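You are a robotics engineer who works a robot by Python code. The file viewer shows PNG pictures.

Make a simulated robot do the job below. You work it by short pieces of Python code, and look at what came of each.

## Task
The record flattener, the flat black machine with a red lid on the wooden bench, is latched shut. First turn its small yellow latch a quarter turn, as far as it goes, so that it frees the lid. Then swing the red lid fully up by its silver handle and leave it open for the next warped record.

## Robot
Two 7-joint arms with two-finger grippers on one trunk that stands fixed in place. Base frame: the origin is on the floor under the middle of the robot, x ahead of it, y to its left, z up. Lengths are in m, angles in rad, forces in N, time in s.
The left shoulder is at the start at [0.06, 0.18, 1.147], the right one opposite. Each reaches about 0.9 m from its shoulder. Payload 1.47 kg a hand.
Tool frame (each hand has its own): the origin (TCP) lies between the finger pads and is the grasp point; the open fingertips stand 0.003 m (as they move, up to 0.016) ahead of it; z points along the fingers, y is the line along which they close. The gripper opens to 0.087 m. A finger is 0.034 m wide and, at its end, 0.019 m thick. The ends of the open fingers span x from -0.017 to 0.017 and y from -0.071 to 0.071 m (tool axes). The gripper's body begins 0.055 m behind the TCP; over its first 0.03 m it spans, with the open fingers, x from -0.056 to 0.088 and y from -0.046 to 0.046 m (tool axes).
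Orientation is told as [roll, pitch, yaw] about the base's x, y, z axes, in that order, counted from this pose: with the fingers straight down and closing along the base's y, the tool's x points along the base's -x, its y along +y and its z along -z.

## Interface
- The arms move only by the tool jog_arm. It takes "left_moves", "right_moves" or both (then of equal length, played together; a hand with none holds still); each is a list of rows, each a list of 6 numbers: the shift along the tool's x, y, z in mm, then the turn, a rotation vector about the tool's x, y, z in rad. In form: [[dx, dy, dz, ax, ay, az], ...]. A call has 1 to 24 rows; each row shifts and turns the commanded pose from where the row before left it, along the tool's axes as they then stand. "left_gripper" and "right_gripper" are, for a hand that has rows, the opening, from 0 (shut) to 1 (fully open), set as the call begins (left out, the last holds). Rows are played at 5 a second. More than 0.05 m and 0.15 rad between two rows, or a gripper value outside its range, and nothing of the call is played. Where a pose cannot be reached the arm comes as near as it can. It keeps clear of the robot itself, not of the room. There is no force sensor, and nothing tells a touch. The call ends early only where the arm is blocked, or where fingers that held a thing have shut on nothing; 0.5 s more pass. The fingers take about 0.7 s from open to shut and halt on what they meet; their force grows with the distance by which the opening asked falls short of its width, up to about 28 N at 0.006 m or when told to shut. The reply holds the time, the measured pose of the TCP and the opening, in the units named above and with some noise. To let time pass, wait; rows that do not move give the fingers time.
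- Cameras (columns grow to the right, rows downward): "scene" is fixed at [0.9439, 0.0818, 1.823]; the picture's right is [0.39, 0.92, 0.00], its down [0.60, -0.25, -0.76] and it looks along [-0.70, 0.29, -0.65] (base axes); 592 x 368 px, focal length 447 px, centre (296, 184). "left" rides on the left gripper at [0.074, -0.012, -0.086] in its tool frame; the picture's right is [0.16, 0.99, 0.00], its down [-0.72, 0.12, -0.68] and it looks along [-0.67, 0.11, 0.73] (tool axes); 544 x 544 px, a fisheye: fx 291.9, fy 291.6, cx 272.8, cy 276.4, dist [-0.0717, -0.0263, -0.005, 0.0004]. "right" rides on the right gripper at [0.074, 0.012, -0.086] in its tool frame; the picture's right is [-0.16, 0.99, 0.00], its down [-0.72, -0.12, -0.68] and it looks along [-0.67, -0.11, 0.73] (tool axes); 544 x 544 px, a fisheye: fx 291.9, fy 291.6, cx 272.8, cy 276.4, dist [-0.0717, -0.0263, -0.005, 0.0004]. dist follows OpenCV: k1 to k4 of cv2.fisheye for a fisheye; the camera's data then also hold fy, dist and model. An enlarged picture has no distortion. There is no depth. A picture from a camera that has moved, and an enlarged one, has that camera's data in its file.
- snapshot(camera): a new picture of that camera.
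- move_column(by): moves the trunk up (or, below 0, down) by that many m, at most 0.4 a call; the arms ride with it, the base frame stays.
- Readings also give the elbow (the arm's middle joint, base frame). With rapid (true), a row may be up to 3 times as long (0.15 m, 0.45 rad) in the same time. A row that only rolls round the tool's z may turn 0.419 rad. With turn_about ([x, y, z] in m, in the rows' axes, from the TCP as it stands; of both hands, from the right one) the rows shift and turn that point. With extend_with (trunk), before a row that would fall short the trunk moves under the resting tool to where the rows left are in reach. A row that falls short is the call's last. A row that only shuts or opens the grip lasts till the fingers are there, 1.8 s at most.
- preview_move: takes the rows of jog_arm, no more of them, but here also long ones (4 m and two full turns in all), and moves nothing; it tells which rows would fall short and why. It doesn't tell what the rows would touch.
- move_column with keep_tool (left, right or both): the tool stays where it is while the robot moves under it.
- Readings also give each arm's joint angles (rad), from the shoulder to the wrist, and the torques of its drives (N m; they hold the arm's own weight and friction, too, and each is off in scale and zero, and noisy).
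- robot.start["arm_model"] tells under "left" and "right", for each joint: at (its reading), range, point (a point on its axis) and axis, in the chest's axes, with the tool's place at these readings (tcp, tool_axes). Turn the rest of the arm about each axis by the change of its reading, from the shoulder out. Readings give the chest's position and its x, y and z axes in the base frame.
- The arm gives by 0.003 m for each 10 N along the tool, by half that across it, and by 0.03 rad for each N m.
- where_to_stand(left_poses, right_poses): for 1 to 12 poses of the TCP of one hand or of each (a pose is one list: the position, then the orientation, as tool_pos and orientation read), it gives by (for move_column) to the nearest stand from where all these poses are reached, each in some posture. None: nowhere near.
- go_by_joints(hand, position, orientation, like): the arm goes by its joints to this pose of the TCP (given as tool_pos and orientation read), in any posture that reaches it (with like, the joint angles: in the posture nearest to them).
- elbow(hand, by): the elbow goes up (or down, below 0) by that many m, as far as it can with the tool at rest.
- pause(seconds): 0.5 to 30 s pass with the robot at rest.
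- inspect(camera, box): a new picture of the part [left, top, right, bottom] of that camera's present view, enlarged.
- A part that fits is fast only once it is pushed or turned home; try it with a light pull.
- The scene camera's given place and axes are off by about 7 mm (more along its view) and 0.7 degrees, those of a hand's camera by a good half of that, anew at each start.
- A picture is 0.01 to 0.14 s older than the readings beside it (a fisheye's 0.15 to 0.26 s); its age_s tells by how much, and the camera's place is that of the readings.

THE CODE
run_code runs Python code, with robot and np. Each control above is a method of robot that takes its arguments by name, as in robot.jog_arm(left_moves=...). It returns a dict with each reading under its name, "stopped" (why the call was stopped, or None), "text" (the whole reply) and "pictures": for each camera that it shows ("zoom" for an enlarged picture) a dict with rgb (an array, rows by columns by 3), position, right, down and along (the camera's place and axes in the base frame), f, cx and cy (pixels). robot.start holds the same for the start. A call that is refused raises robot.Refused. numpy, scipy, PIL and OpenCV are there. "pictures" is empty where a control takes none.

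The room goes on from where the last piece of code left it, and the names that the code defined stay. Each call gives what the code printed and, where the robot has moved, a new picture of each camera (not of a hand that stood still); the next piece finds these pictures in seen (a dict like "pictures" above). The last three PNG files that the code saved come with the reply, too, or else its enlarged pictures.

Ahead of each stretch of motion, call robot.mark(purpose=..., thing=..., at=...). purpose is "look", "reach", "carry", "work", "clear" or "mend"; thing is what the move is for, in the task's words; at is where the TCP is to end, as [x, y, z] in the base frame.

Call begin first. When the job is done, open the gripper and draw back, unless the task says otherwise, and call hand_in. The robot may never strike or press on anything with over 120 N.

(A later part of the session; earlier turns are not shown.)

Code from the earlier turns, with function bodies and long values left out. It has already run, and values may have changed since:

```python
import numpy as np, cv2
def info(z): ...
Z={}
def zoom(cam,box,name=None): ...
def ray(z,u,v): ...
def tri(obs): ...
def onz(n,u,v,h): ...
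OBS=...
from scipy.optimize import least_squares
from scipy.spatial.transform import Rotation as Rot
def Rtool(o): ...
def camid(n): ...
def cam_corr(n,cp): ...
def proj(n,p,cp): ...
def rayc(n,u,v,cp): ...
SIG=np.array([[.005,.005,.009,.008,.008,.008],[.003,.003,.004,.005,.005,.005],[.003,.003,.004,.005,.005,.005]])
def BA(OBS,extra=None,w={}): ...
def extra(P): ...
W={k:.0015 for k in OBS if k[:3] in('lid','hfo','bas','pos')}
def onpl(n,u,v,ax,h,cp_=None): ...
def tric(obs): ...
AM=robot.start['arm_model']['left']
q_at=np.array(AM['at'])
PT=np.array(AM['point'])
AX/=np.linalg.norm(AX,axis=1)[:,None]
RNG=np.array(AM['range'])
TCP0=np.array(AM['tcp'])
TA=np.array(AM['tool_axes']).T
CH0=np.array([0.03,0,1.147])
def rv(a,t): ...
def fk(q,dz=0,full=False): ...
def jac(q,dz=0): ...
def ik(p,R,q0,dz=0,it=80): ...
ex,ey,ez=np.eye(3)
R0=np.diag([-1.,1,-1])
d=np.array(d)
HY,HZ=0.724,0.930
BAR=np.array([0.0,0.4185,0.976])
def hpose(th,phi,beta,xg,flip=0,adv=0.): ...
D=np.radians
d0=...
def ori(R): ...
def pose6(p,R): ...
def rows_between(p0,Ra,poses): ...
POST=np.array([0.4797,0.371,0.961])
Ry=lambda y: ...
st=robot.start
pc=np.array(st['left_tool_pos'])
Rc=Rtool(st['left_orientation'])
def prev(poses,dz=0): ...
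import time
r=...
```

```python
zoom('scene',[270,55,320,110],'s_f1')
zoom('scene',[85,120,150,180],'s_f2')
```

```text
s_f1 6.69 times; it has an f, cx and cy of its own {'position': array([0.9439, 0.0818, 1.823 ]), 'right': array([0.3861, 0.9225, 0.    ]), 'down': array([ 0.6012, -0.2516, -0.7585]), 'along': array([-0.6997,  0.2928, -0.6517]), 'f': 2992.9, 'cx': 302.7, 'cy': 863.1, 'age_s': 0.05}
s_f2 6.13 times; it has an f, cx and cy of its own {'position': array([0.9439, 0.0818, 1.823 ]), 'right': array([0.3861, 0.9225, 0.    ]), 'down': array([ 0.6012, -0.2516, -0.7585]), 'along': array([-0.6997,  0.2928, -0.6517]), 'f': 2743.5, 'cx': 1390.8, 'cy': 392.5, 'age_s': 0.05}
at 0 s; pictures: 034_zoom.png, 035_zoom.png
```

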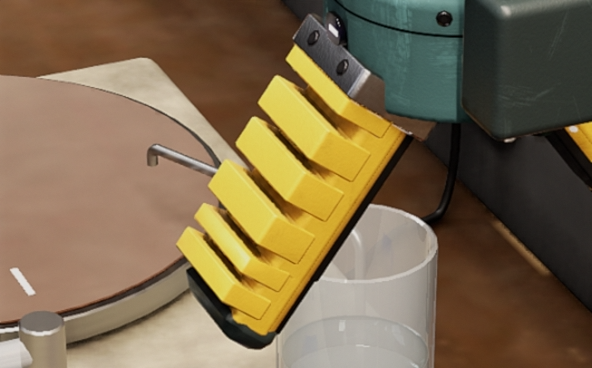

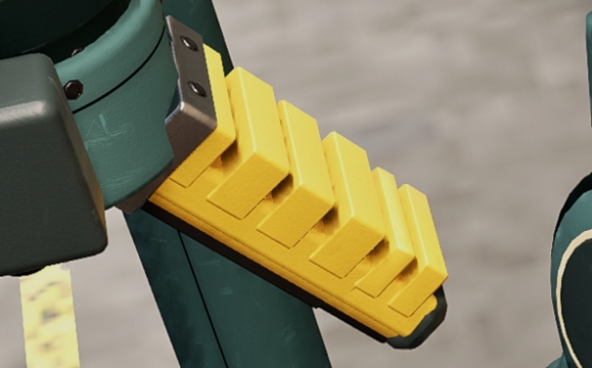

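```python
pr=np.array(st['right_tool_pos'])
pts={'pad_root':(143,209),'pad_tip':(388,344),'tip':(412,349),'tipback':(420,336),'rib1':(446,276),'rib2':(415,257),'rib3':(385,234),'rib4':(335,202),'rib5':(290,169),'rib6':(236,135)}
F={k:(onpl('s_f2',u,v,0,0.3935+0.016)-pr)[1:] for k,(u,v) in pts.items()}
a=F['pad_tip']-F['pad_root'];a/=np.linalg.norm(a);n=np.array([-a[1],a[0]])
print(np.degrees(np.arctan2(a[0],-a[1])))
for k,v in F.items(): print(k,v,round((v-F['tip'])@a,4),round((v-F['pad_tip'])@n,4))
```

```text
38.0695931208422
pad_root [0.0171 0.0533] -0.0683 0.0
pad_tip [0.056  0.0037] -0.0052 0.0
tip [0.0606 0.0007] 0.0 0.0018
tipback [0.0631 0.0037] -0.0009 0.0056
rib1 [0.0721 0.0184] -0.0068 0.0218
rib2 [0.0669 0.0254] -0.0156 0.022
rib3 [0.0622 0.0332] -0.0247 0.0231
rib4 [0.0542 0.0444] -0.0383 0.0237
rib5 [0.0475 0.0551] -0.0509 0.025
rib6 [0.0393 0.0663] -0.0647 0.0255
at 0 s; pictures: none, as the robot has not moved
```

```python
from scipy.spatial.transform import Slerp
LOG=[]
def ease(n,a=0.25):
    t=(np.arange(n)+.5)/n;v=np.minimum(1,np.minimum(t,1-t)/a);return np.cumsum(v)/v.sum()
def line(p0,Ra,p1,Rb,n,a=0.25):
    w=Rot.from_matrix(Ra.T@Rb).as_rotvec()
    return [(p0+(np.array(p1)-p0)*s,Ra@Rot.from_rotvec(w*s).as_matrix()) for s in ease(n,a)]
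def show(r):
    pm=np.array(r['left_tool_pos']);Rm=Rtool(r['left_orientation'])
    print('t',r['time_s'],'stopped',r['stopped'],'\n pos',pm,'err',pm-pc,'roterr(base)',Rot.from_matrix(Rm@Rc.T).as_rotvec(),'w',r['left_width'])
    print(' q',r['left_joint angles'],'\n tau',r['left_joint torques'],'elbow',r['left_elbow'],'chest',r['chest position'])
def go(poses,grip=None):
    global pc,Rc,last
    kw={} if grip is None else {'left_gripper':float(grip)}
    r=robot.jog_arm(left_moves=rows_between(pc,Rc,poses),**kw)
    pc,Rc=np.array(poses[-1][0]),poses[-1][1];last=r;LOG.append((pc,Rc,r));show(r);return r
pc=np.array([0.2698,0.4113,1.3956]);Rc=R0.copy()
robot.mark(purpose='reach',thing='yellow latch',at=[0.4797,0.377,0.962])
r=robot.move_column(by=0.08);pc=pc+[0,0,0.08];show(r);print(r['trunk travel left (down, up)'])
poses=line(pc,Rc,[0.4797,0.377,1.02],Ry(np.pi/2),16)
pv=prev(poses);print(pv['text'])
if 'row' not in str(pv['left hand would fall short']) or 'no row' in str(pv['left hand would fall short']):
    r=go(poses,0.45);print(r['text'])
```

```text
t 1.5 stopped None 
 pos [0.2701 0.4123 1.4754] err [ 0.0003  0.001  -0.0002] roterr(base) [-0.001 -0.     0.001] w 0.0869
 q [0.494, -0.349, 0.108, 1.607, -0.29, 1.738, -0.459] 
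 tau [-1.47, -5.22, 4.0, -10.7, -0.01, 0.12, 0.07] elbow [-0.0174, 0.2558, 1.5767] chest [0.0304, 0.0012, 1.2266]
[-0.227, 0.003]
every row is in reach
Traceback (most recent call last):
  File "code13", line 23, in <module>
    if 'row' not in str(pv['left hand would fall short']) or 'no row' in str(pv['left hand would fall short']):
                        ~~^^^^^^^^^^^^^^^^^^^^^^^^^^^^^^
KeyError: 'left hand would fall short'
at 2 s; pictures: scene, right, left
```

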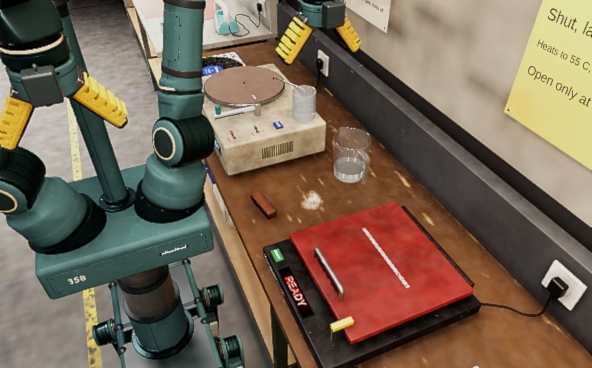

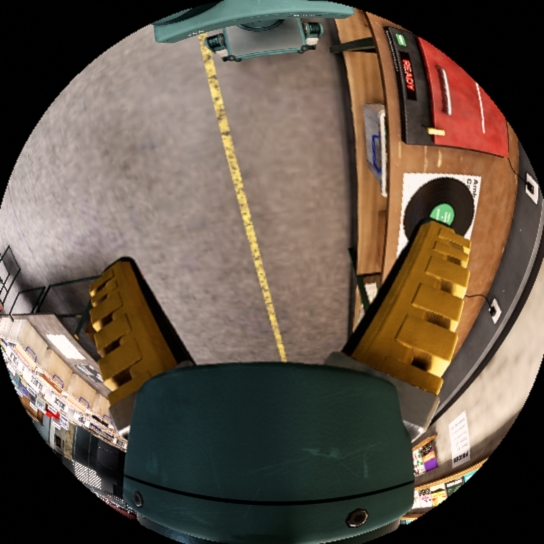

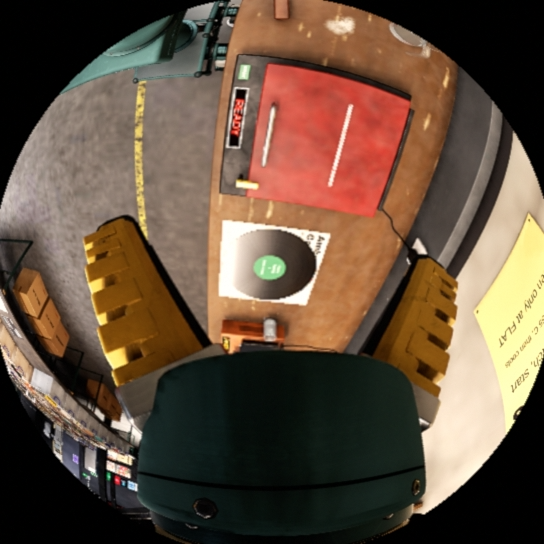

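```python
r=go(poses,0.45);print(r['text'])
zoom('left',[180,110,380,310],'l2_latch')
```

```text
t 5.1 stopped None 
 pos [0.4825 0.377  1.0193] err [ 0.0028  0.     -0.0007] roterr(base) [-0.002   0.003   0.0022] w 0.0413
 q [0.468, 0.55, 0.056, 1.908, -0.613, 0.634, 1.641] 
 tau [-7.41, -18.43, 4.02, -7.05, 0.04, -0.03, 0.03] elbow [0.2574, 0.3706, 1.47] chest [0.0303, 0.0014, 1.2263]
time_s: 5.1
left_tool_pos: [0.4825, 0.377, 1.0193]
left_orientation: [0.003, 0.002, 1.573]
left_width: 0.0413
left_joint angles: [0.468, 0.55, 0.056, 1.908, -0.613, 0.634, 1.641]
left_joint torques: [-7.41, -18.43, 4.02, -7.05, 0.04, -0.03, 0.03]
left_elbow: [0.2574, 0.3706, 1.47]
right_tool_pos: [0.3929, 0.0044, 1.4979]
right_orientation: [-0.001, 0.0, -0.001]
right_width: 0.087
right_joint angles: [-1.171, 0.3, -0.527, 1.318, -0.131, 1.775, 0.635]
right_joint torques: [-3.17, -8.44, 0.77, -8.79, 0.03, 0.06, 0.0]
right_elbow: [0.1303, -0.1851, 1.5858]
left joints allow a turn about the tool's z of: [5.061, -2.793]
trunk travel left (down, up): [-0.227, 0.003]
chest position: [0.0303, 0.0014, 1.2263]
chest axes: [[1.0, 0.0, 0.0], [0.0, 1.0, -0.0001], [0.0, 0.0001, 1.0]]
l2_latch 2.17 times; it has an f, cx and cy of its own {'position': array([0.4938, 0.304 , 1.1068]), 'right': array([-0.9876, -0.1572,  0.0045]), 'down': array([-0.1123,  0.7252,  0.6794]), 'along': array([-0.1101,  0.6705, -0.7338]), 'f': 634.2, 'cx': 249.4, 'cy': 461.7, 'age_s': 0.234}
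at 5 s; pictures: scene, left, 040_zoom.png
```

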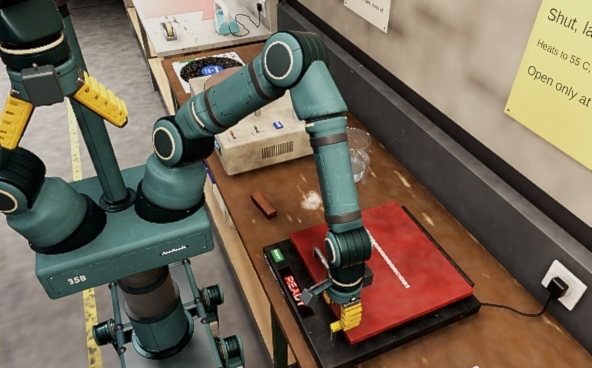

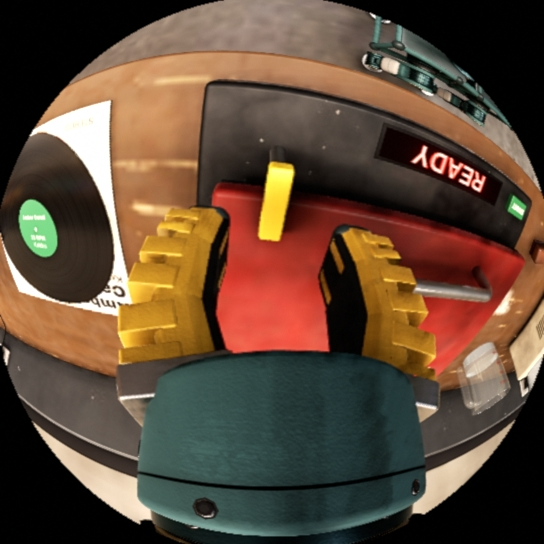

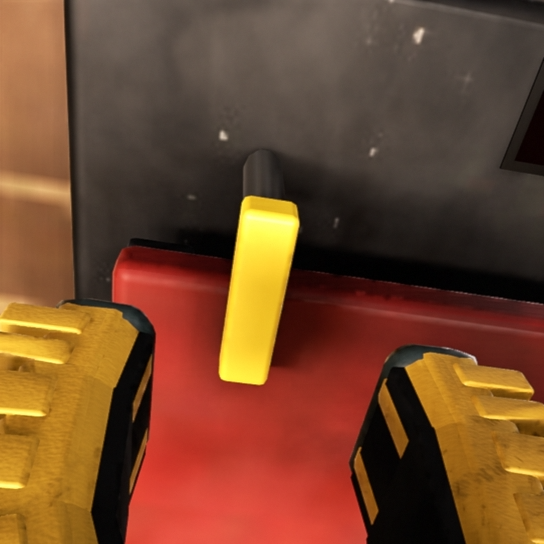

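```python
for i in range(4):
    r=robot.snapshot(camera='left');p=r['pictures']['left'];print(list(r.keys()),p['position'],p['along'],p['right'])
Z['l2']=p
for k,uv in {'A':(418,36),'B':(373,151),'C':(223,135),'D':(336,222),'L--':(298,216),'L+-':(242,208),'L-+':(266,384),'L++':(219,378)}.items():
    OBS[k].append(('l2_latch',)+uv)
cp,P,s=BA(OBS,extra,W)
print(cp,s.cost)
for k in P:
    print(k,P[k],[np.round(proj(n,P[k],cp)-[u,v],1) for n,u,v in OBS[k]])
zoom('left',[240,135,320,215],'l2_post')
zoom('scene',[305,290,385,350],'s2')
zoom('left',[410,240,530,320],'l2_h')
```

```text
['stopped', 'text', 'taken', 'pictures'] [0.4938 0.304  1.1068] [-0.1101  0.6705 -0.7338] [-0.9876 -0.1572  0.0045]
['stopped', 'text', 'taken', 'pictures'] [0.4938 0.304  1.1068] [-0.1101  0.6705 -0.7338] [-0.9876 -0.1572  0.0045]
['stopped', 'text', 'taken', 'pictures'] [0.4938 0.304  1.1068] [-0.1101  0.6705 -0.7338] [-0.9876 -0.1572  0.0045]
['stopped', 'text', 'taken', 'pictures'] [0.4938 0.304  1.1068] [-0.1101  0.6705 -0.7338] [-0.9876 -0.1572  0.0045]
[[ 0.0001  0.0008  0.0054  0.0019  0.0027  0.0053]
 [-0.0007  0.0008 -0.0017  0.0024 -0.0001 -0.0004]
 [-0.0001  0.0002  0.0021 -0.0014 -0.0105 -0.0097]] 21.097754190223277
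A [0.4431 0.3276 0.902 ] [array([ 1.2, -0.8]), array([0.3, 0.4]), array([-0. , -0.1]), array([ 0.3, -0.6])]
B [0.4469 0.3583 0.902 ] [array([-0.4, -1.3]), array([-0.2, -0.2]), array([-0.4, -0. ]), array([-0.5,  0.3])]
C [0.4927 0.3608 0.902 ] [array([-0.4, -0.1]), array([ 0.2, -0.5]), array([-0.3, -0.1])]
D [0.4525 0.3813 0.9021] [array([0.6, 0.3]), array([-0.8, -0.3]), array([-0.1,  0.2])]
L-- [0.4729 0.3611 0.9557] [array([-1.7,  0.7]), array([ 0.4, -1.9]), array([0.3, 2. ]), array([0.1, 0.1])]
L-+ [0.472  0.411  0.9556] [array([-0.7, -1.2]), array([ 0.3, -0.1]), array([ 0.5, -0.4]), array([-0.5, -0.4])]
L++ [0.4856 0.4113 0.9555] [array([0.9, 1.2]), array([-0.3, -0.4]), array([-0.3,  0.7]), array([0.6, 0.3])]
L+- [0.4863 0.3614 0.9554] [array([-1.1,  1.1]), array([0.9, 0.7]), array([-0.6,  0.5]), array([0.8, 0.4])]
postfoot [0.4798 0.3686 0.9039] [array([ 1.3, -2. ]), array([1., 3.]), array([-3.1, -1.1])]
lidF+ [0.5171 0.3887 0.9413] [array([0.3, 0.7]), array([-1.9,  0.5]), array([ 2. , -1.1])]
lidF- [0.1797 0.388  0.9405] [array([-1.1, -0.1]), array([-0.5, -1. ]), array([2.5, 3.3])]
lidB+ [0.5151 0.7171 0.9424] [array([0. , 1.2]), array([3.4, 0.7]), array([-1.5, -0.4])]
lidB- [0.1774 0.7149 0.9406] [array([-0.5,  0.3]), array([0.2, 0.1])]
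hfoot+ [0.4195 0.4159 0.9448] [array([-1.3,  1. ]), array([1.5, 1. ]), array([ 0.3, -1.8])]
hfoot- [0.2762 0.4171 0.9443] [array([0.7, 0.7]), array([ 1.8, -4.5]), array([-1.,  3.])]
start [0.2068 0.3403 0.9085] [array([ 1.4, -0.7]), array([0. , 0.2]), array([-0.3, -0.6])]
txt- [0.242  0.576  0.9436] [array([-3. , -0.7]), array([ 0.3, -0. ]), array([-2.8,  3.8])]
txt+ [0.451  0.5799 0.9435] [array([1.8, 0.7]), array([-0.3, -0. ]), array([ 0.9, -0.9])]
baseF- [0.1591 0.3184 0.8975] [array([0.8, 1.2]), array([-0.6, -0.6]), array([ 1. , -0.6])]
baseF+ [0.5359 0.3186 0.9016] [array([-0. , -0.8]), array([0. , 0.1])]
l2_post 5.62 times; it has an f, cx and cy of its own {'position': array([0.4938, 0.304 , 1.1068]), 'right': array([-0.9876, -0.1572,  0.0045]), 'down': array([-0.1123,  0.7252,  0.6794]), 'along': array([-0.1101,  0.6705, -0.7338]), 'f': 1639.6, 'cx': 225.8, 'cy': 895.4, 'age_s': 0.234}
s2 6.13 times; it has an f, cx and cy of its own {'position': array([0.9439, 0.0818, 1.823 ]), 'right': array([0.3861, 0.9225, 0.    ]), 'down': array([ 0.6012, -0.2516, -0.7585]), 'along': array([-0.6997,  0.2928, -0.6517]), 'f': 2743.5, 'cx': -4.5, 'cy': -650.1, 'age_s': 0.019}
l2_h 1.87 times; it has an f, cx and cy of its own {'position': array([0.4938, 0.304 , 1.1068]), 'right': array([-0.9876, -0.1572,  0.0045]), 'down': array([-0.1123,  0.7252,  0.6794]), 'along': array([-0.1101,  0.6705, -0.7338]), 'f': 545.7, 'cx': -283.3, 'cy': 259.7, 'age_s': 0.234}
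at 5 s; pictures: 046_zoom.png, 047_zoom.png, 048_zoom.png
```

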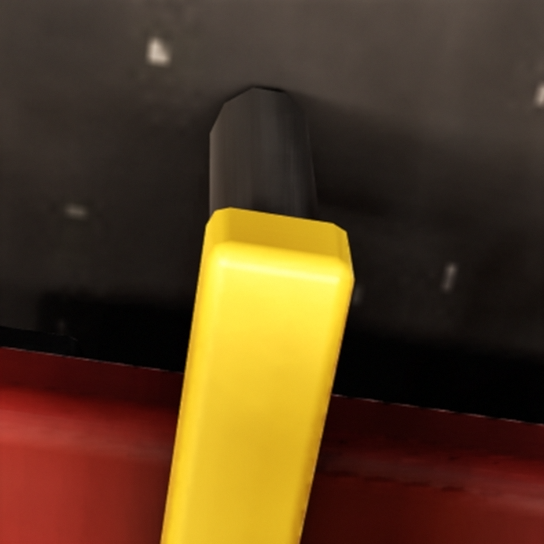

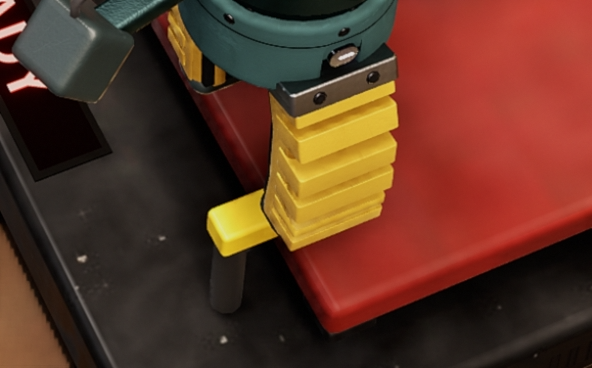

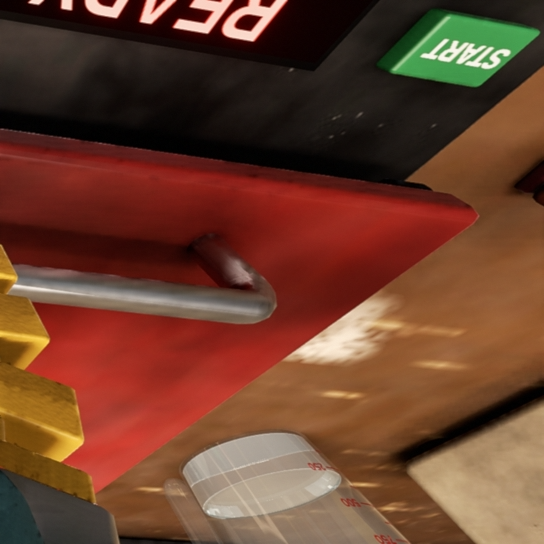

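```python
print(onpl('l2_post',262,88,2,0.902),onpl('l2_post',210,135,2,0.902),onpl('l2_post',311,145,2,0.902))
print('latch bottom',onpl('l2_post',280,215,1,0.3605))
print('bar',onpl('l2_h',130,294,1,0.4165),onpl('l2_h',207,249,2,0.9435))
r=go(line(pc,Rc,[0.4783,0.377,0.9628],Ry(np.pi/2),5,0.4),0.36)
zoom('left',[200,170,380,350],'l3')
zoom('scene',[305,290,385,350],'s3')
```

```text
[0.4799 0.363  0.902 ] [0.4852 0.3691 0.902 ] [0.473  0.3684 0.902 ]
latch bottom [0.4796 0.3605 0.9487]
bar [0.3305 0.4165 0.9778] [0.2741 0.4173 0.9435]
t 6.5 stopped None 
 pos [0.4784 0.3781 0.9641] err [0.0001 0.0011 0.0013] roterr(base) [-0.002   0.003   0.0002] w 0.0331
 q [0.459, 0.667, -0.009, 1.897, -0.66, 0.515, 1.677] 
 tau [-8.19, -19.11, 3.38, -5.62, -0.07, -0.18, 0.08] elbow [0.2876, 0.3766, 1.4351] chest [0.0302, 0.0012, 1.2263]
l3 2.71 times; it has an f, cx and cy of its own {'position': array([0.4904, 0.304 , 1.0508]), 'right': array([-0.9874, -0.1584,  0.005 ]), 'down': array([-0.113 ,  0.7255,  0.6789]), 'along': array([-0.1112,  0.6697, -0.7343]), 'f': 790.9, 'cx': 215.0, 'cy': 325.8, 'age_s': 0.232}
s3 6.13 times; it has an f, cx and cy of its own {'position': array([0.9439, 0.0818, 1.823 ]), 'right': array([0.3861, 0.9225, 0.    ]), 'down': array([ 0.6012, -0.2516, -0.7585]), 'along': array([-0.6997,  0.2928, -0.6517]), 'f': 2743.5, 'cx': -4.5, 'cy': -650.1, 'age_s': 0.05}
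at 7 s; pictures: scene, left, 050_zoom.png, 051_zoom.png
```

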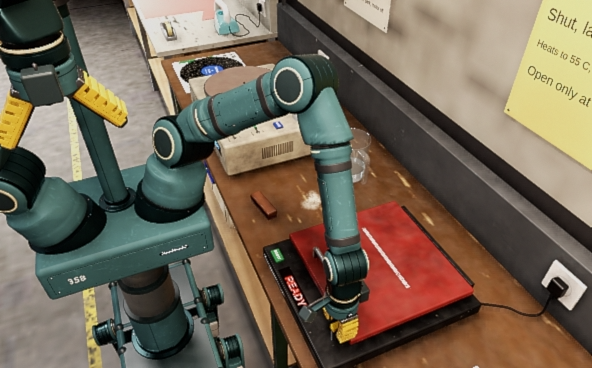

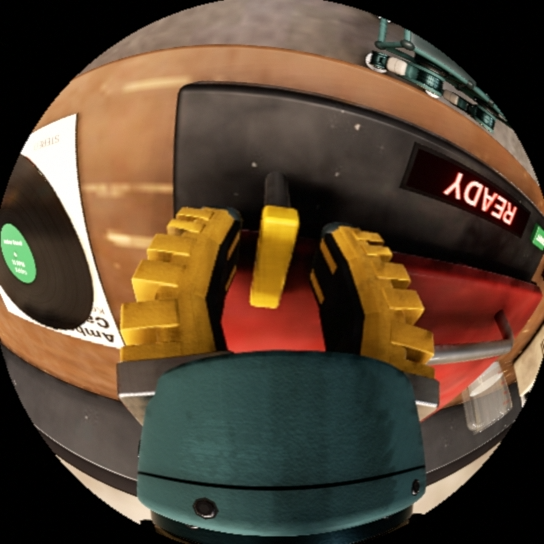

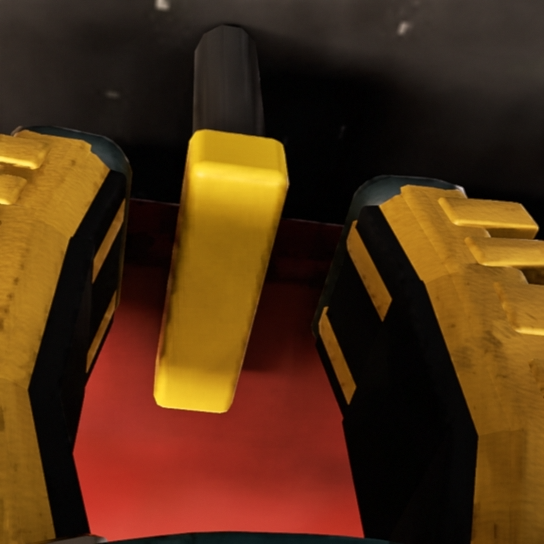

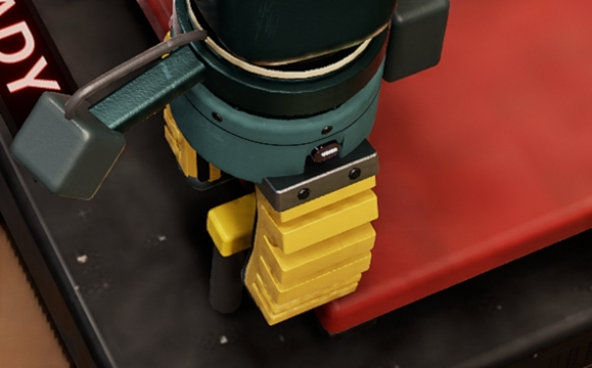

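```python
for k,uv in {'L+-':(187,166),'L--':(288,176),'L++':(154,404),'L-+':(228,414),'B':(405,28),'C':(162,4)}.items():
    OBS[k].append(('l3',)+uv)
cp,P,s=BA(OBS,extra,W)
print(cp[1],s.cost,[ (k,P[k]) for k in ('L+-','L--','L++','L-+','txt+','B')])
POST=np.array([0.4791,0.3688,0.962])
G0=np.array([0.4790,0.377,0.962])
def lpose(a): return POST+rv(ez,a)@(G0-POST),Ry(np.pi/2+a)
r=go([lpose(0)]*3,0.0)
zoom('left',[200,170,380,350],'l4')
if r['left_width']>0.008:
    robot.mark(purpose='work',thing='yellow latch',at=[float(v) for v in lpose(-np.pi/2)[0]])
    r=go([lpose(-0.04),lpose(-0.08)])
    zoom('left',[200,170,380,350],'l5')
    zoom('scene',[305,290,385,350],'s5')
```

```text
[-0.0042  0.0032 -0.0004  0.0014  0.0066  0.006 ] 32.276028968698824 [('L+-', array([0.4877, 0.3636, 0.9587])), ('L--', array([0.4743, 0.3631, 0.959 ])), ('L++', array([0.4871, 0.413 , 0.9587])), ('L-+', array([0.4737, 0.4127, 0.9591])), ('txt+', array([0.453 , 0.581 , 0.9477])), ('B', array([0.4483, 0.3606, 0.9053]))]
t 7.3 stopped None 
 pos [0.4807 0.3786 0.9645] err [0.0017 0.0016 0.0025] roterr(base) [-0.003  -0.001  -0.0008] w 0.0068
 q [0.459, 0.667, -0.009, 1.897, -0.66, 0.51, 1.677] 
 tau [-6.5, -16.64, 1.94, -4.3, -0.06, 0.28, 0.09] elbow [0.2876, 0.3766, 1.4351] chest [0.0304, 0.0004, 1.2265]
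l4 2.71 times; it has an f, cx and cy of its own {'position': array([0.4913, 0.3049, 1.0515]), 'right': array([-0.9874, -0.1583, -0.0016]), 'down': array([-0.1173,  0.7247,  0.679 ]), 'along': array([-0.1063,  0.6706, -0.7341]), 'f': 790.9, 'cx': 215.0, 'cy': 325.8, 'age_s': 0.231}
at 7 s; pictures: scene, left, 054_zoom.png
```

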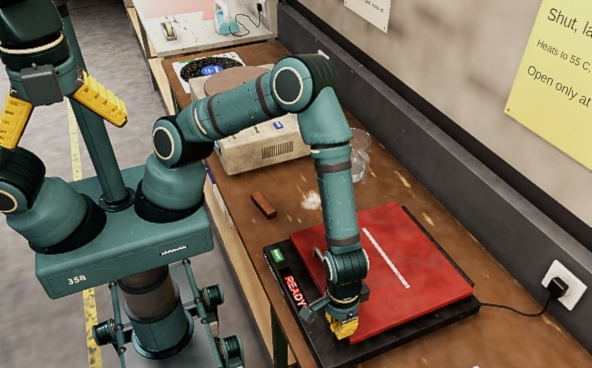

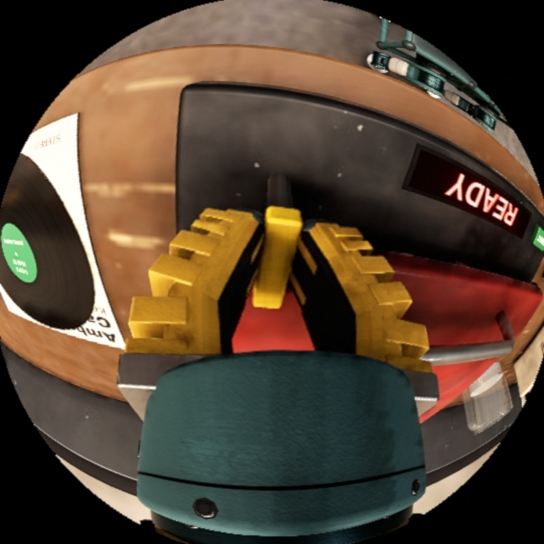

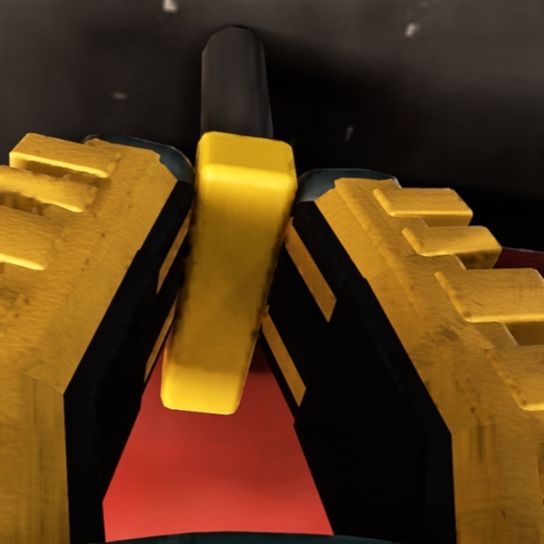

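```python
robot.mark(purpose='work',thing='yellow latch',at=[float(v) for v in lpose(-np.pi/2)[0]])
r=go([lpose(-0.045),lpose(-0.09)])
zoom('left',[200,170,380,350],'l5')
zoom('scene',[305,290,385,350],'s5')
```

```text
t 8.0 stopped None 
 pos [0.4805 0.3779 0.9657] err [0.0008 0.0009 0.0037] roterr(base) [ 0.0005 -0.0061  0.0052] w 0.0068
 q [0.471, 0.665, 0.009, 1.897, -0.681, 0.511, 1.607] 
 tau [-6.76, -14.87, 3.72, -3.69, 0.09, 0.26, 0.03] elbow [0.287, 0.3776, 1.4382] chest [0.0307, 0.0007, 1.2264]
l5 2.71 times; it has an f, cx and cy of its own {'position': array([0.4864, 0.3033, 1.0523]), 'right': array([-0.9972, -0.0741, -0.0065]), 'down': array([-0.0587,  0.7312,  0.6797]), 'along': array([-0.0457,  0.6782, -0.7335]), 'f': 790.9, 'cx': 215.0, 'cy': 325.8, 'age_s': 0.213}
s5 6.13 times; it has an f, cx and cy of its own {'position': array([0.9439, 0.0818, 1.823 ]), 'right': array([0.3861, 0.9225, 0.    ]), 'down': array([ 0.6012, -0.2516, -0.7585]), 'along': array([-0.6997,  0.2928, -0.6517]), 'f': 2743.5, 'cx': -4.5, 'cy': -650.1, 'age_s': 0.031}
at 8 s; pictures: scene, left, 057_zoom.png, 058_zoom.png
```

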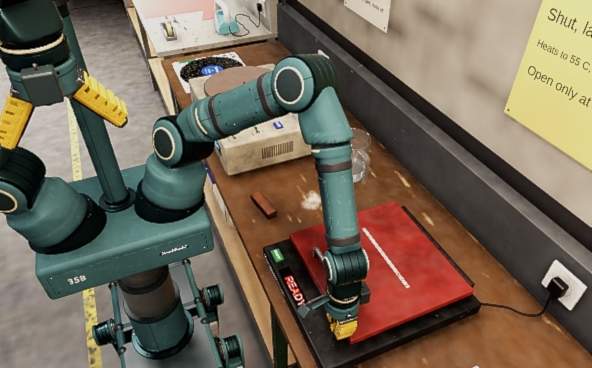

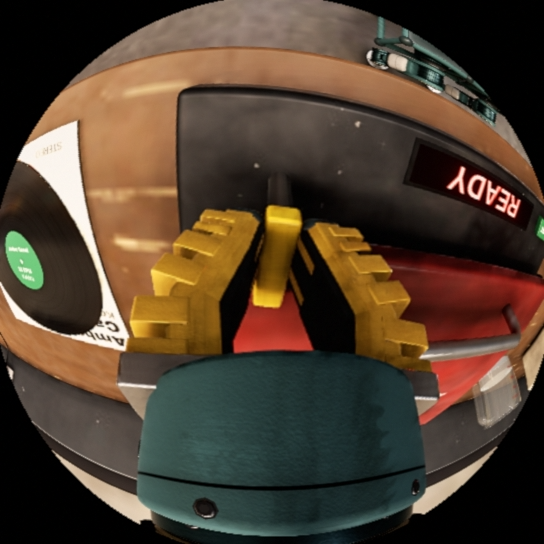

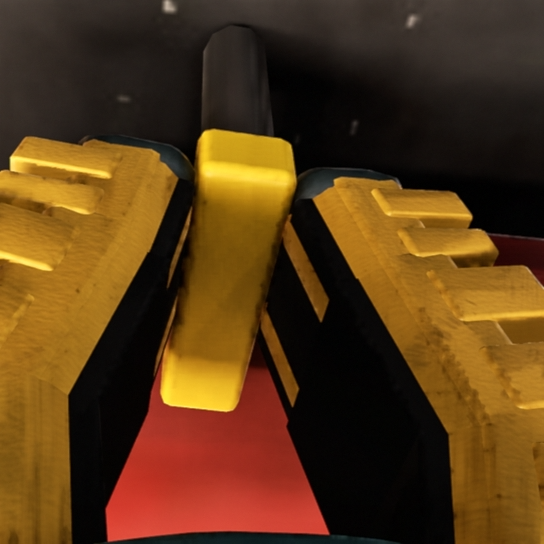

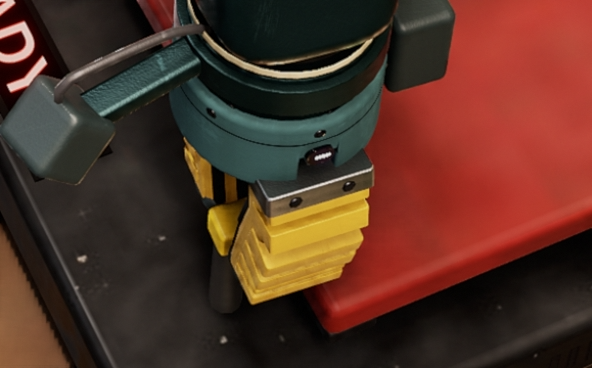

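```python
poses=[]
for s in ease(14,0.2):
    p,R=lpose(-0.09+(-1.60+0.09)*s);poses.append((p+np.array([0.0005,0.0005,-0.0005])*min(1,3*s),R))
print(prev(poses)['text'])
r=go(poses)
zoom('left',[200,170,380,350],'l6')
zoom('scene',[305,290,385,350],'s6')
```

```text
every row is in reach
t 11.0 stopped None 
 pos [0.4913 0.3675 0.965 ] err [ 0.0035 -0.0017  0.0035] roterr(base) [-0.0011 -0.004   0.0152] w 0.0068
 q [0.698, 0.71, 0.339, 1.88, -0.976, 0.653, 0.347] 
 tau [-2.54, -17.64, -0.26, -3.34, -1.08, 1.9, -0.33] elbow [0.2698, 0.4186, 1.4112] chest [0.0313, -0.0004, 1.2274]
l6 2.71 times; it has an f, cx and cy of its own {'position': array([0.417 , 0.3573, 1.052 ]), 'right': array([-0.1443,  0.9896, -0.0024]), 'down': array([0.7203, 0.1067, 0.6854]), 'along': array([ 0.6785,  0.0972, -0.7282]), 'f': 790.9, 'cx': 215.0, 'cy': 325.8, 'age_s': 0.225}
s6 6.13 times; it has an f, cx and cy of its own {'position': array([0.9439, 0.0818, 1.823 ]), 'right': array([0.3861, 0.9225, 0.    ]), 'down': array([ 0.6012, -0.2516, -0.7585]), 'along': array([-0.6997,  0.2928, -0.6517]), 'f': 2743.5, 'cx': -4.5, 'cy': -650.1, 'age_s': 0.044}
at 11 s; pictures: scene, left, 062_zoom.png, 063_zoom.png
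```

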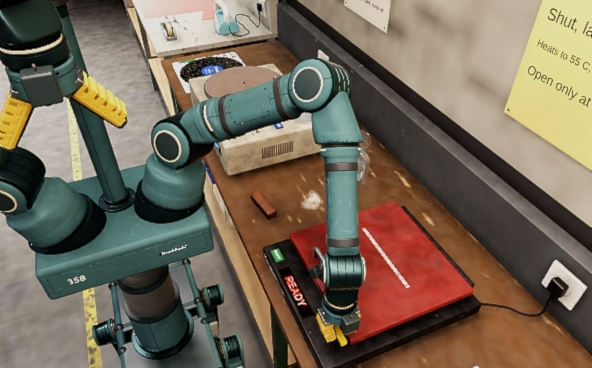

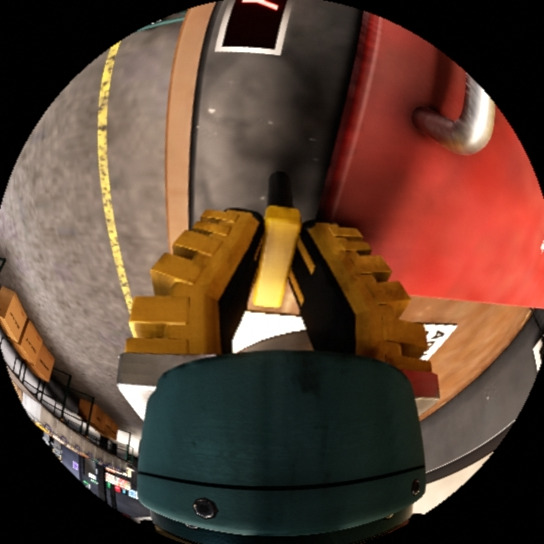

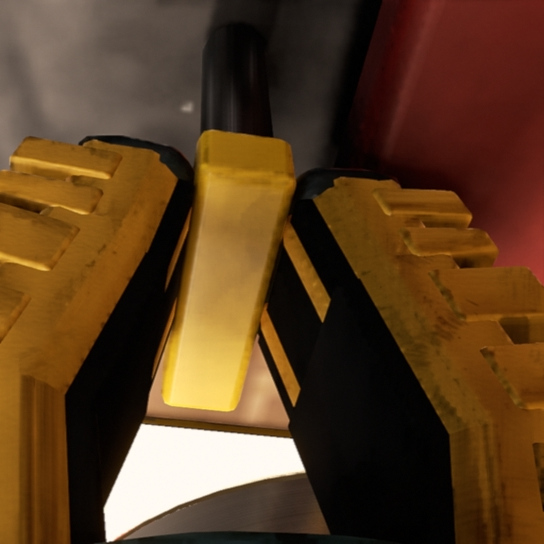

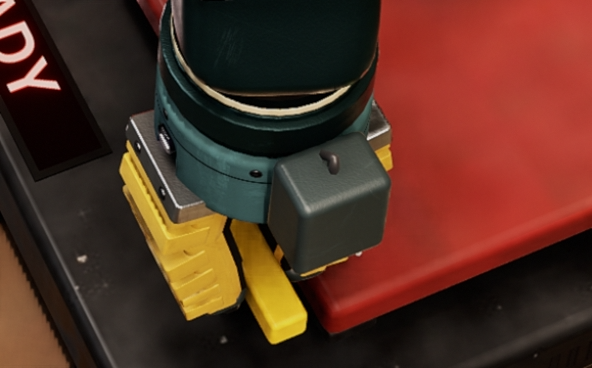

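```python
zoom('left',[190,20,370,200],'l6a')
zoom('left',[395,50,515,170],'l6b')
a=(onpl('l6',195,168,2,0.956)+onpl('l6',296,178,2,0.956))/2;b=(onpl('l6',163,402,2,0.956)+onpl('l6',238,412,2,0.956))/2
print('latch dir',a,b,np.degrees(np.arctan2(*(b-a)[1::-1])))
BAR=np.array([0,0.4168,0.978]);HY,HZ=0.723,0.931
def sm(x,a,b):
    t=np.clip((x-a)/(b-a),0,1);return t*t*(3-2*t)
def plan(th,phi0=35,phi1=80,b0=0,b1=30,xg=0.315):
    return hpose(D(th),D(phi0+(phi1-phi0)*np.clip(th/75,0,1)),D(b0+(b1-b0)*sm(th,10,80)),xg)
for phi0,b0 in ((25,0),(35,0),(45,0)):
    p0,Rg=plan(0,phi0,b0=b0)
    poses=[(pc+[0,0,0.06],Rc),(p0-0.05*Rg[:,2],Rg)]+[plan(th,phi0,b0=b0) for th in (0,5,10,15,20,25,30,40,50,60,65,70,75,80,85,90,93,96,100)]
    print(phi0,b0,prev(poses)['text'])
    q=np.array(last['left_joint angles']);pp,RR=pc,Rc
    for i,(p,R) in enumerate(poses):
        for p_,R_ in line(pp,RR,p,R,6): q,e=ik(p_,R_,q,0.08)
        pp,RR=p,R
        if phi0==35: print(i+1,q,round(e,4),fk(q,0.08,True)[2][3])
```

```text
l6a 1.28 times; it has an f, cx and cy of its own {'position': array([0.417 , 0.3573, 1.052 ]), 'right': array([-0.1443,  0.9896, -0.0024]), 'down': array([0.7203, 0.1067, 0.6854]), 'along': array([ 0.6785,  0.0972, -0.7282]), 'f': 373.6, 'cx': 248.5, 'cy': 644.5, 'age_s': 0.225}
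l6b 1.08 times; it has an f, cx and cy of its own {'position': array([0.417 , 0.3573, 1.052 ]), 'right': array([-0.1443,  0.9896, -0.0024]), 'down': array([0.7203, 0.1067, 0.6854]), 'along': array([ 0.6785,  0.0972, -0.7282]), 'f': 315.7, 'cx': -133.2, 'cy': 676.8, 'age_s': 0.225}
latch dir [0.4805 0.3674 0.956 ] [0.5323 0.3678 0.956 ] 0.3809114763336761
25 0 left hand would fall short: row 21 (row 21: the arm is stretched; short by 0.025 m and 0.07 rad; no clear posture reaches the last pose from here; it does with the tool turned by [0.454, 0.087, 0.244] rad about the base axes; with extend_with the robot looks for a place from which the rows are in reach)
35 0 left hand would fall short: row 21 (row 21: the arm is stretched; short by 0.025 m and 0.07 rad; no clear posture reaches the last pose from here; it does with the tool turned by [0.454, 0.087, 0.244] rad about the base axes; with extend_with the robot looks for a place from which the rows are in reach)
1 [ 0.7278  0.5929  0.4157  1.9027 -0.8745  0.7493  0.256 ] 0.0 [0.2432 0.4109 1.4436]
2 [ 0.4389  0.443   0.0365  2.5356 -1.8706  0.9232  1.3886] 0.0066 [0.2325 0.3616 1.4936]
3 [ 0.521   0.561  -0.0127  2.4811 -2.0401  0.9072  1.4662] 0.0 [0.2553 0.3844 1.4592]
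4 [ 0.5182  0.4499 -0.0152  2.4904 -1.9541  0.8306  1.3398] 0.0 [0.2265 0.3764 1.4868]
5 [ 0.5189  0.3436 -0.0219  2.4847 -1.8429  0.7586  1.1819] 0.0 [0.1967 0.3671 1.51  ]
6 [ 0.5279  0.2445 -0.0297  2.4679 -1.7188  0.6938  1.0028] 0.0 [0.167  0.3575 1.5284]
7 [ 0.5476  0.1539 -0.0385  2.4432 -1.5912  0.6309  0.8123] 0.0 [0.1385 0.3476 1.5425]
8 [ 0.5749  0.0746 -0.0504  2.4096 -1.4495  0.568   0.605 ] 0.0 [0.1131 0.3376 1.5528]
9 [ 0.6053  0.0097 -0.0689  2.3667 -1.2797  0.5072  0.3712] 0.0001 [0.0922 0.3283 1.5599]
10 [ 0.6388 -0.0691 -0.1532  2.2518 -0.8051  0.4227 -0.2123] 0.0 [0.0661 0.316  1.5665]
11 [ 0.5898 -0.0776 -0.3285  2.1001 -0.2397  0.4493 -0.847 ] 0.0 [0.0592 0.3183 1.5657]
12 [ 0.5845 -0.0156 -0.4718  1.9138  0.2128  0.5899 -1.3142] 0.0 [0.0737 0.3324 1.5593]
13 [ 0.6231  0.0399 -0.5069  1.8076  0.3735  0.6906 -1.4601] 0.0 [0.0878 0.3438 1.5529]
14 [ 0.677   0.108  -0.5264  1.6916  0.4927  0.8019 -1.5514] 0.0 [0.1039 0.3584 1.5433]
15 [ 0.7379  0.1861 -0.5367  1.564   0.5778  0.9172 -1.5973] 0.0 [0.1203 0.3762 1.5297]
16 [ 0.818   0.2977 -0.5431  1.3811  0.6472  1.1022 -1.5825] 0.0 [0.1398 0.4025 1.5061]
17 [ 0.9093  0.4231 -0.5388  1.1685  0.7059  1.2887 -1.5358] 0.0 [0.1546 0.4326 1.474 ]
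18 [ 1.0187  0.5693 -0.5201  0.905   0.7691  1.4812 -1.4565] 0.0001 [0.1614 0.4669 1.4299]
19 [ 1.1002  0.6809 -0.4982  0.6891  0.8148  1.6091 -1.3787] 0.0001 [0.1595 0.4905 1.3926]
20 [ 1.2474  0.9039 -0.4427  0.2138  0.8983  1.8117 -1.1854] 0.0015 [0.1423 0.526  1.312 ]
21 [ 1.2475  0.9873 -1.2556  0.144   1.7501  1.9441 -1.1459] 0.0345 [0.1247 0.5321 1.3016]
45 0 left hand would fall short: row 21 (row 21: the arm is stretched; short by 0.023 m and 0.07 rad; no clear posture reaches the last pose from here; it does with the tool turned by [0.454, 0.087, 0.244] rad about the base axes; with extend_with the robot looks for a place from which the rows are in reach)
at 11 s; pictures: scene, 065_zoom.png, 066_zoom.png
```

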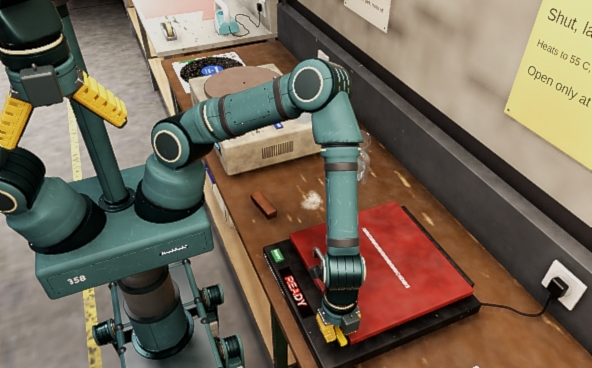

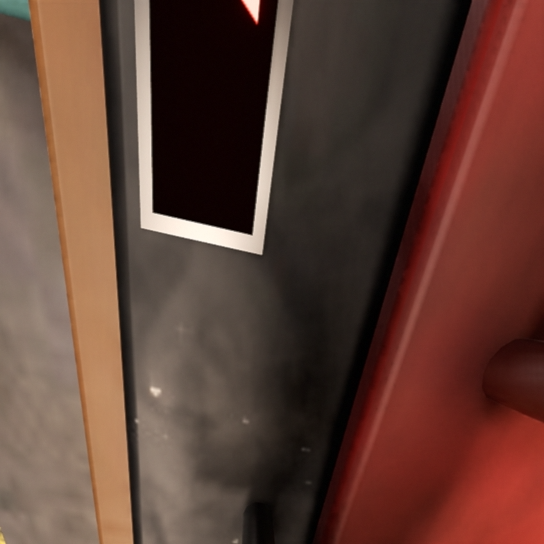

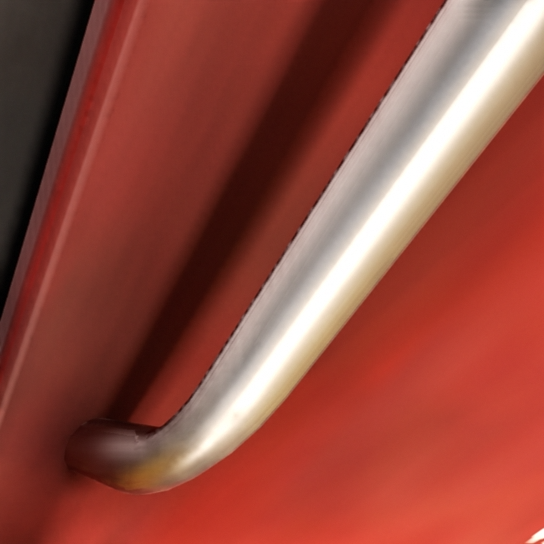

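```python
OBS['A'].append(('l6a',155,391));OBS['B'].append(('l6a',246,421));OBS['D'].append(('l6a',306,450));OBS['C'].append(('l6',187,107))
STAND={'l_latch':0,'l_all':0,'l_handle':0,'l_hinge':0,'l_hinge2':0,'l0':0,'l2_latch':1,'l2_h':1,'l2_post':1,'l3':2,'l6':3,'l6a':3,'l6b':3}
POS0={n:np.array(Z[n]['position']) for n in STAND}
def setoff(off):
    for n,i in STAND.items(): Z[n]['position']=POS0[n]+off[i]
def BA2():
    names=list(OBS);P0=np.array([P[k] for k in names])
    def res(x):
        cp=x[:18].reshape(3,6);off=x[18:30].reshape(4,3);setoff(off);PP=x[30:].reshape(-1,3);r=list((cp/SIG).ravel())+list(off.ravel()/0.001)
        for k,p in zip(names,PP):
            for n,u,v in OBS[k]:
                o,d=rayc(n,u,v,cp);e=(p-o);L=np.linalg.norm(e)
                r+=list((e-d*(e@d))/np.hypot(L*0.0007,W.get(k,0.0003)))
        r+=extra(dict(zip(names,PP)))
        return np.array(r)
    s=least_squares(res,np.r_[cp.ravel(),np.zeros(12),P0.ravel()],loss='soft_l1',x_scale=0.003,max_nfev=25)
    res(s.x)
    return s.x[:18].reshape(3,6),dict(zip(names,s.x[30:].reshape(-1,3))),s
cp,P,s=BA2()
print(cp,s.x[18:30].reshape(4,3),s.cost)
for k in P: print(k,P[k])
def yzang(n,u,v):
    o,d=rayc(n,u,v,cp);return o[1:],np.arctan2(d[2],d[1])
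LL=[]
for n,e1,e2 in [('l6b',(347,150),(483,150)),('l6b',(256,300),(363,300)),('l_handle',(247,220),(274,220)),('l_handle',(218,440),(242,440)),('l2_h',(130,278),(130,311))]:
    o,a1=yzang(n,*e1);_,a2=yzang(n,*e2);LL.append((o,(a1+a2)/2));print(n,'dia',2*np.sin(abs(a1-a2)/2)*np.linalg.norm(o-BAR[1:]))
LL+=[yzang('s_handle',270,146),yzang('s_handle',320,227),yzang('r_latch',457,22)]
A=np.array([[-np.sin(a),np.cos(a)] for o,a in LL]);b=np.array([A[i]@LL[i][0] for i in range(len(LL))])
c=np.linalg.lstsq(A,b,rcond=None)[0];print('bar',c,A@c-b)
```

```text
[[ 0.0001  0.001   0.0068  0.0024  0.0028  0.0048]
 [-0.0023  0.0006 -0.0018 -0.0012  0.0009 -0.0004]
 [ 0.0003  0.0009  0.0028 -0.0023 -0.0092 -0.0084]] [[ 0.0004  0.0001  0.0003]
 [-0.0005 -0.0005  0.0018]
 [ 0.0005  0.0008 -0.0003]
 [-0.0006 -0.0003 -0.001 ]] 30.234103458054477
A [0.4442 0.3273 0.9057]
B [0.4481 0.3579 0.9058]
C [0.4935 0.3602 0.9059]
D [0.4538 0.3808 0.9058]
L-- [0.4739 0.3605 0.959 ]
L-+ [0.4732 0.4103 0.959 ]
L++ [0.4867 0.4107 0.9584]
L+- [0.4874 0.361  0.9588]
postfoot [0.4809 0.3681 0.9075]
lidF+ [0.5179 0.3881 0.9448]
lidF- [0.1821 0.3872 0.944 ]
lidB+ [0.5159 0.7151 0.946 ]
lidB- [0.1796 0.7126 0.9441]
hfoot+ [0.4207 0.4152 0.9482]
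hfoot- [0.2781 0.4163 0.9477]
start [0.2091 0.3398 0.9121]
txt- [0.2439 0.5741 0.9472]
txt+ [0.452  0.5785 0.9471]
baseF- [0.1617 0.318  0.9012]
baseF+ [0.5368 0.3184 0.9053]
l6b dia 0.012524981324049821
l6b dia 0.011889925495006313
l_handle dia 0.011035113414100937
l_handle dia 0.011177509065319866
l2_h dia 0.011511322148193356
bar [0.4154 0.9817] [-0.0005 -0.0007 -0.0001 -0.0004  0.0003  0.0007  0.0002  0.0006]
at 11 s; pictures: none, as the robot has not moved
```

```python
from scipy.interpolate import CubicSpline, PchipInterpolator
BAR=np.array([0,0.416,0.980]);HY,HZ=0.721,0.933
PH0=32
pg,Rg=plan(0,PH0,xg=0.317)
up=pc+[0.002,-0.001,0.055]
rel=[(pc+[0.002,-0.001,0.002],Rc)]*3+line(pc+[0.002,-0.001,0.002],Rc,up,Rc,3,0.4)
way=np.array([up,[0.44,0.372,1.028],[0.36,0.384,1.026],pg-0.036*Rg[:,2]+[0.004,0,0],pg-0.018*Rg[:,2],pg])
u=np.r_[0,np.cumsum(np.linalg.norm(np.diff(way,axis=0),axis=1)**0.6)];u/=u[-1]
sp=PchipInterpolator(u,way);w=Rot.from_matrix(Rc.T@Rg).as_rotvec()
app=[(sp(s),Rc@Rot.from_rotvec(w*sm(s,-0.1,u[3]+.05)).as_matrix()) for s in ease(13,0.15)]
print(np.array([p for p,R in app]))
pv=prev(rel+app);print(pv['text'])
if 'every row' in pv['text']:
    robot.mark(purpose='clear',thing='yellow latch',at=[float(v) for v in up])
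    r=go(rel,0.36)
    if r['stopped'] is None and r['left_width']>0.025:
        robot.mark(purpose='reach',thing='silver handle of the red lid',at=[float(v) for v in pg])
        r=go(app)
        zoom('left',[170,130,410,370],'l7')
        zoom('scene',[280,230,400,350],'s7')
```

```text
[[0.4853 0.3683 1.0182]
 [0.4711 0.3692 1.023 ]
 [0.4513 0.3709 1.0273]
 [0.4298 0.3731 1.028 ]
 [0.4051 0.3762 1.0276]
 [0.3802 0.38   1.0269]
 [0.3585 0.3843 1.0259]
 [0.338  0.3894 1.0211]
 [0.3228 0.3953 1.0128]
 [0.3181 0.4019 1.0029]
 [0.317  0.4089 0.9914]
 [0.317  0.4142 0.9829]
 [0.317  0.416  0.98  ]]
every row is in reach
t 12.7 stopped None 
 pos [0.4896 0.3685 1.016 ] err [-0.0002  0.0003 -0.0005] roterr(base) [ 0.0051  0.0018 -0.0028] w 0.0322
 q [0.71, 0.602, 0.396, 1.901, -0.878, 0.742, 0.26] 
 tau [-7.17, -18.7, 6.97, -6.87, 0.17, 0.09, 0.02] elbow [0.2463, 0.4077, 1.4442] chest [0.0301, -0.0003, 1.2276]
t 15.6 stopped None 
 pos [0.3162 0.415  0.9804] err [-0.0008 -0.001   0.0004] roterr(base) [-0.0035  0.     -0.001 ] w 0.0322
 q [0.602, 0.534, 0.065, 2.473, -2.011, 0.871, 1.398] 
 tau [-5.96, -14.45, 3.12, -2.49, 0.0, 1.03, 0.02] elbow [0.2402, 0.3926, 1.4624] chest [0.0299, -0.0004, 1.2279]
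l7 1.82 times; it has an f, cx and cy of its own {'position': array([0.2424, 0.3605, 1.0455]), 'right': array([-0.1569,  0.8395,  0.5202]), 'down': array([ 0.7237, -0.2607,  0.639 ]), 'along': array([ 0.6721,  0.4768, -0.5666]), 'f': 532.2, 'cx': 224.9, 'cy': 342.8, 'age_s': 0.219}
s7 3.07 times; it has an f, cx and cy of its own {'position': array([0.9439, 0.0818, 1.823 ]), 'right': array([0.3861, 0.9225, 0.    ]), 'down': array([ 0.6012, -0.2516, -0.7585]), 'along': array([-0.6997,  0.2928, -0.6517]), 'f': 1371.7, 'cx': 161.1, 'cy': -141.1, 'age_s': 0.037}
at 16 s; pictures: scene, left, 074_zoom.png, 075_zoom.png
```

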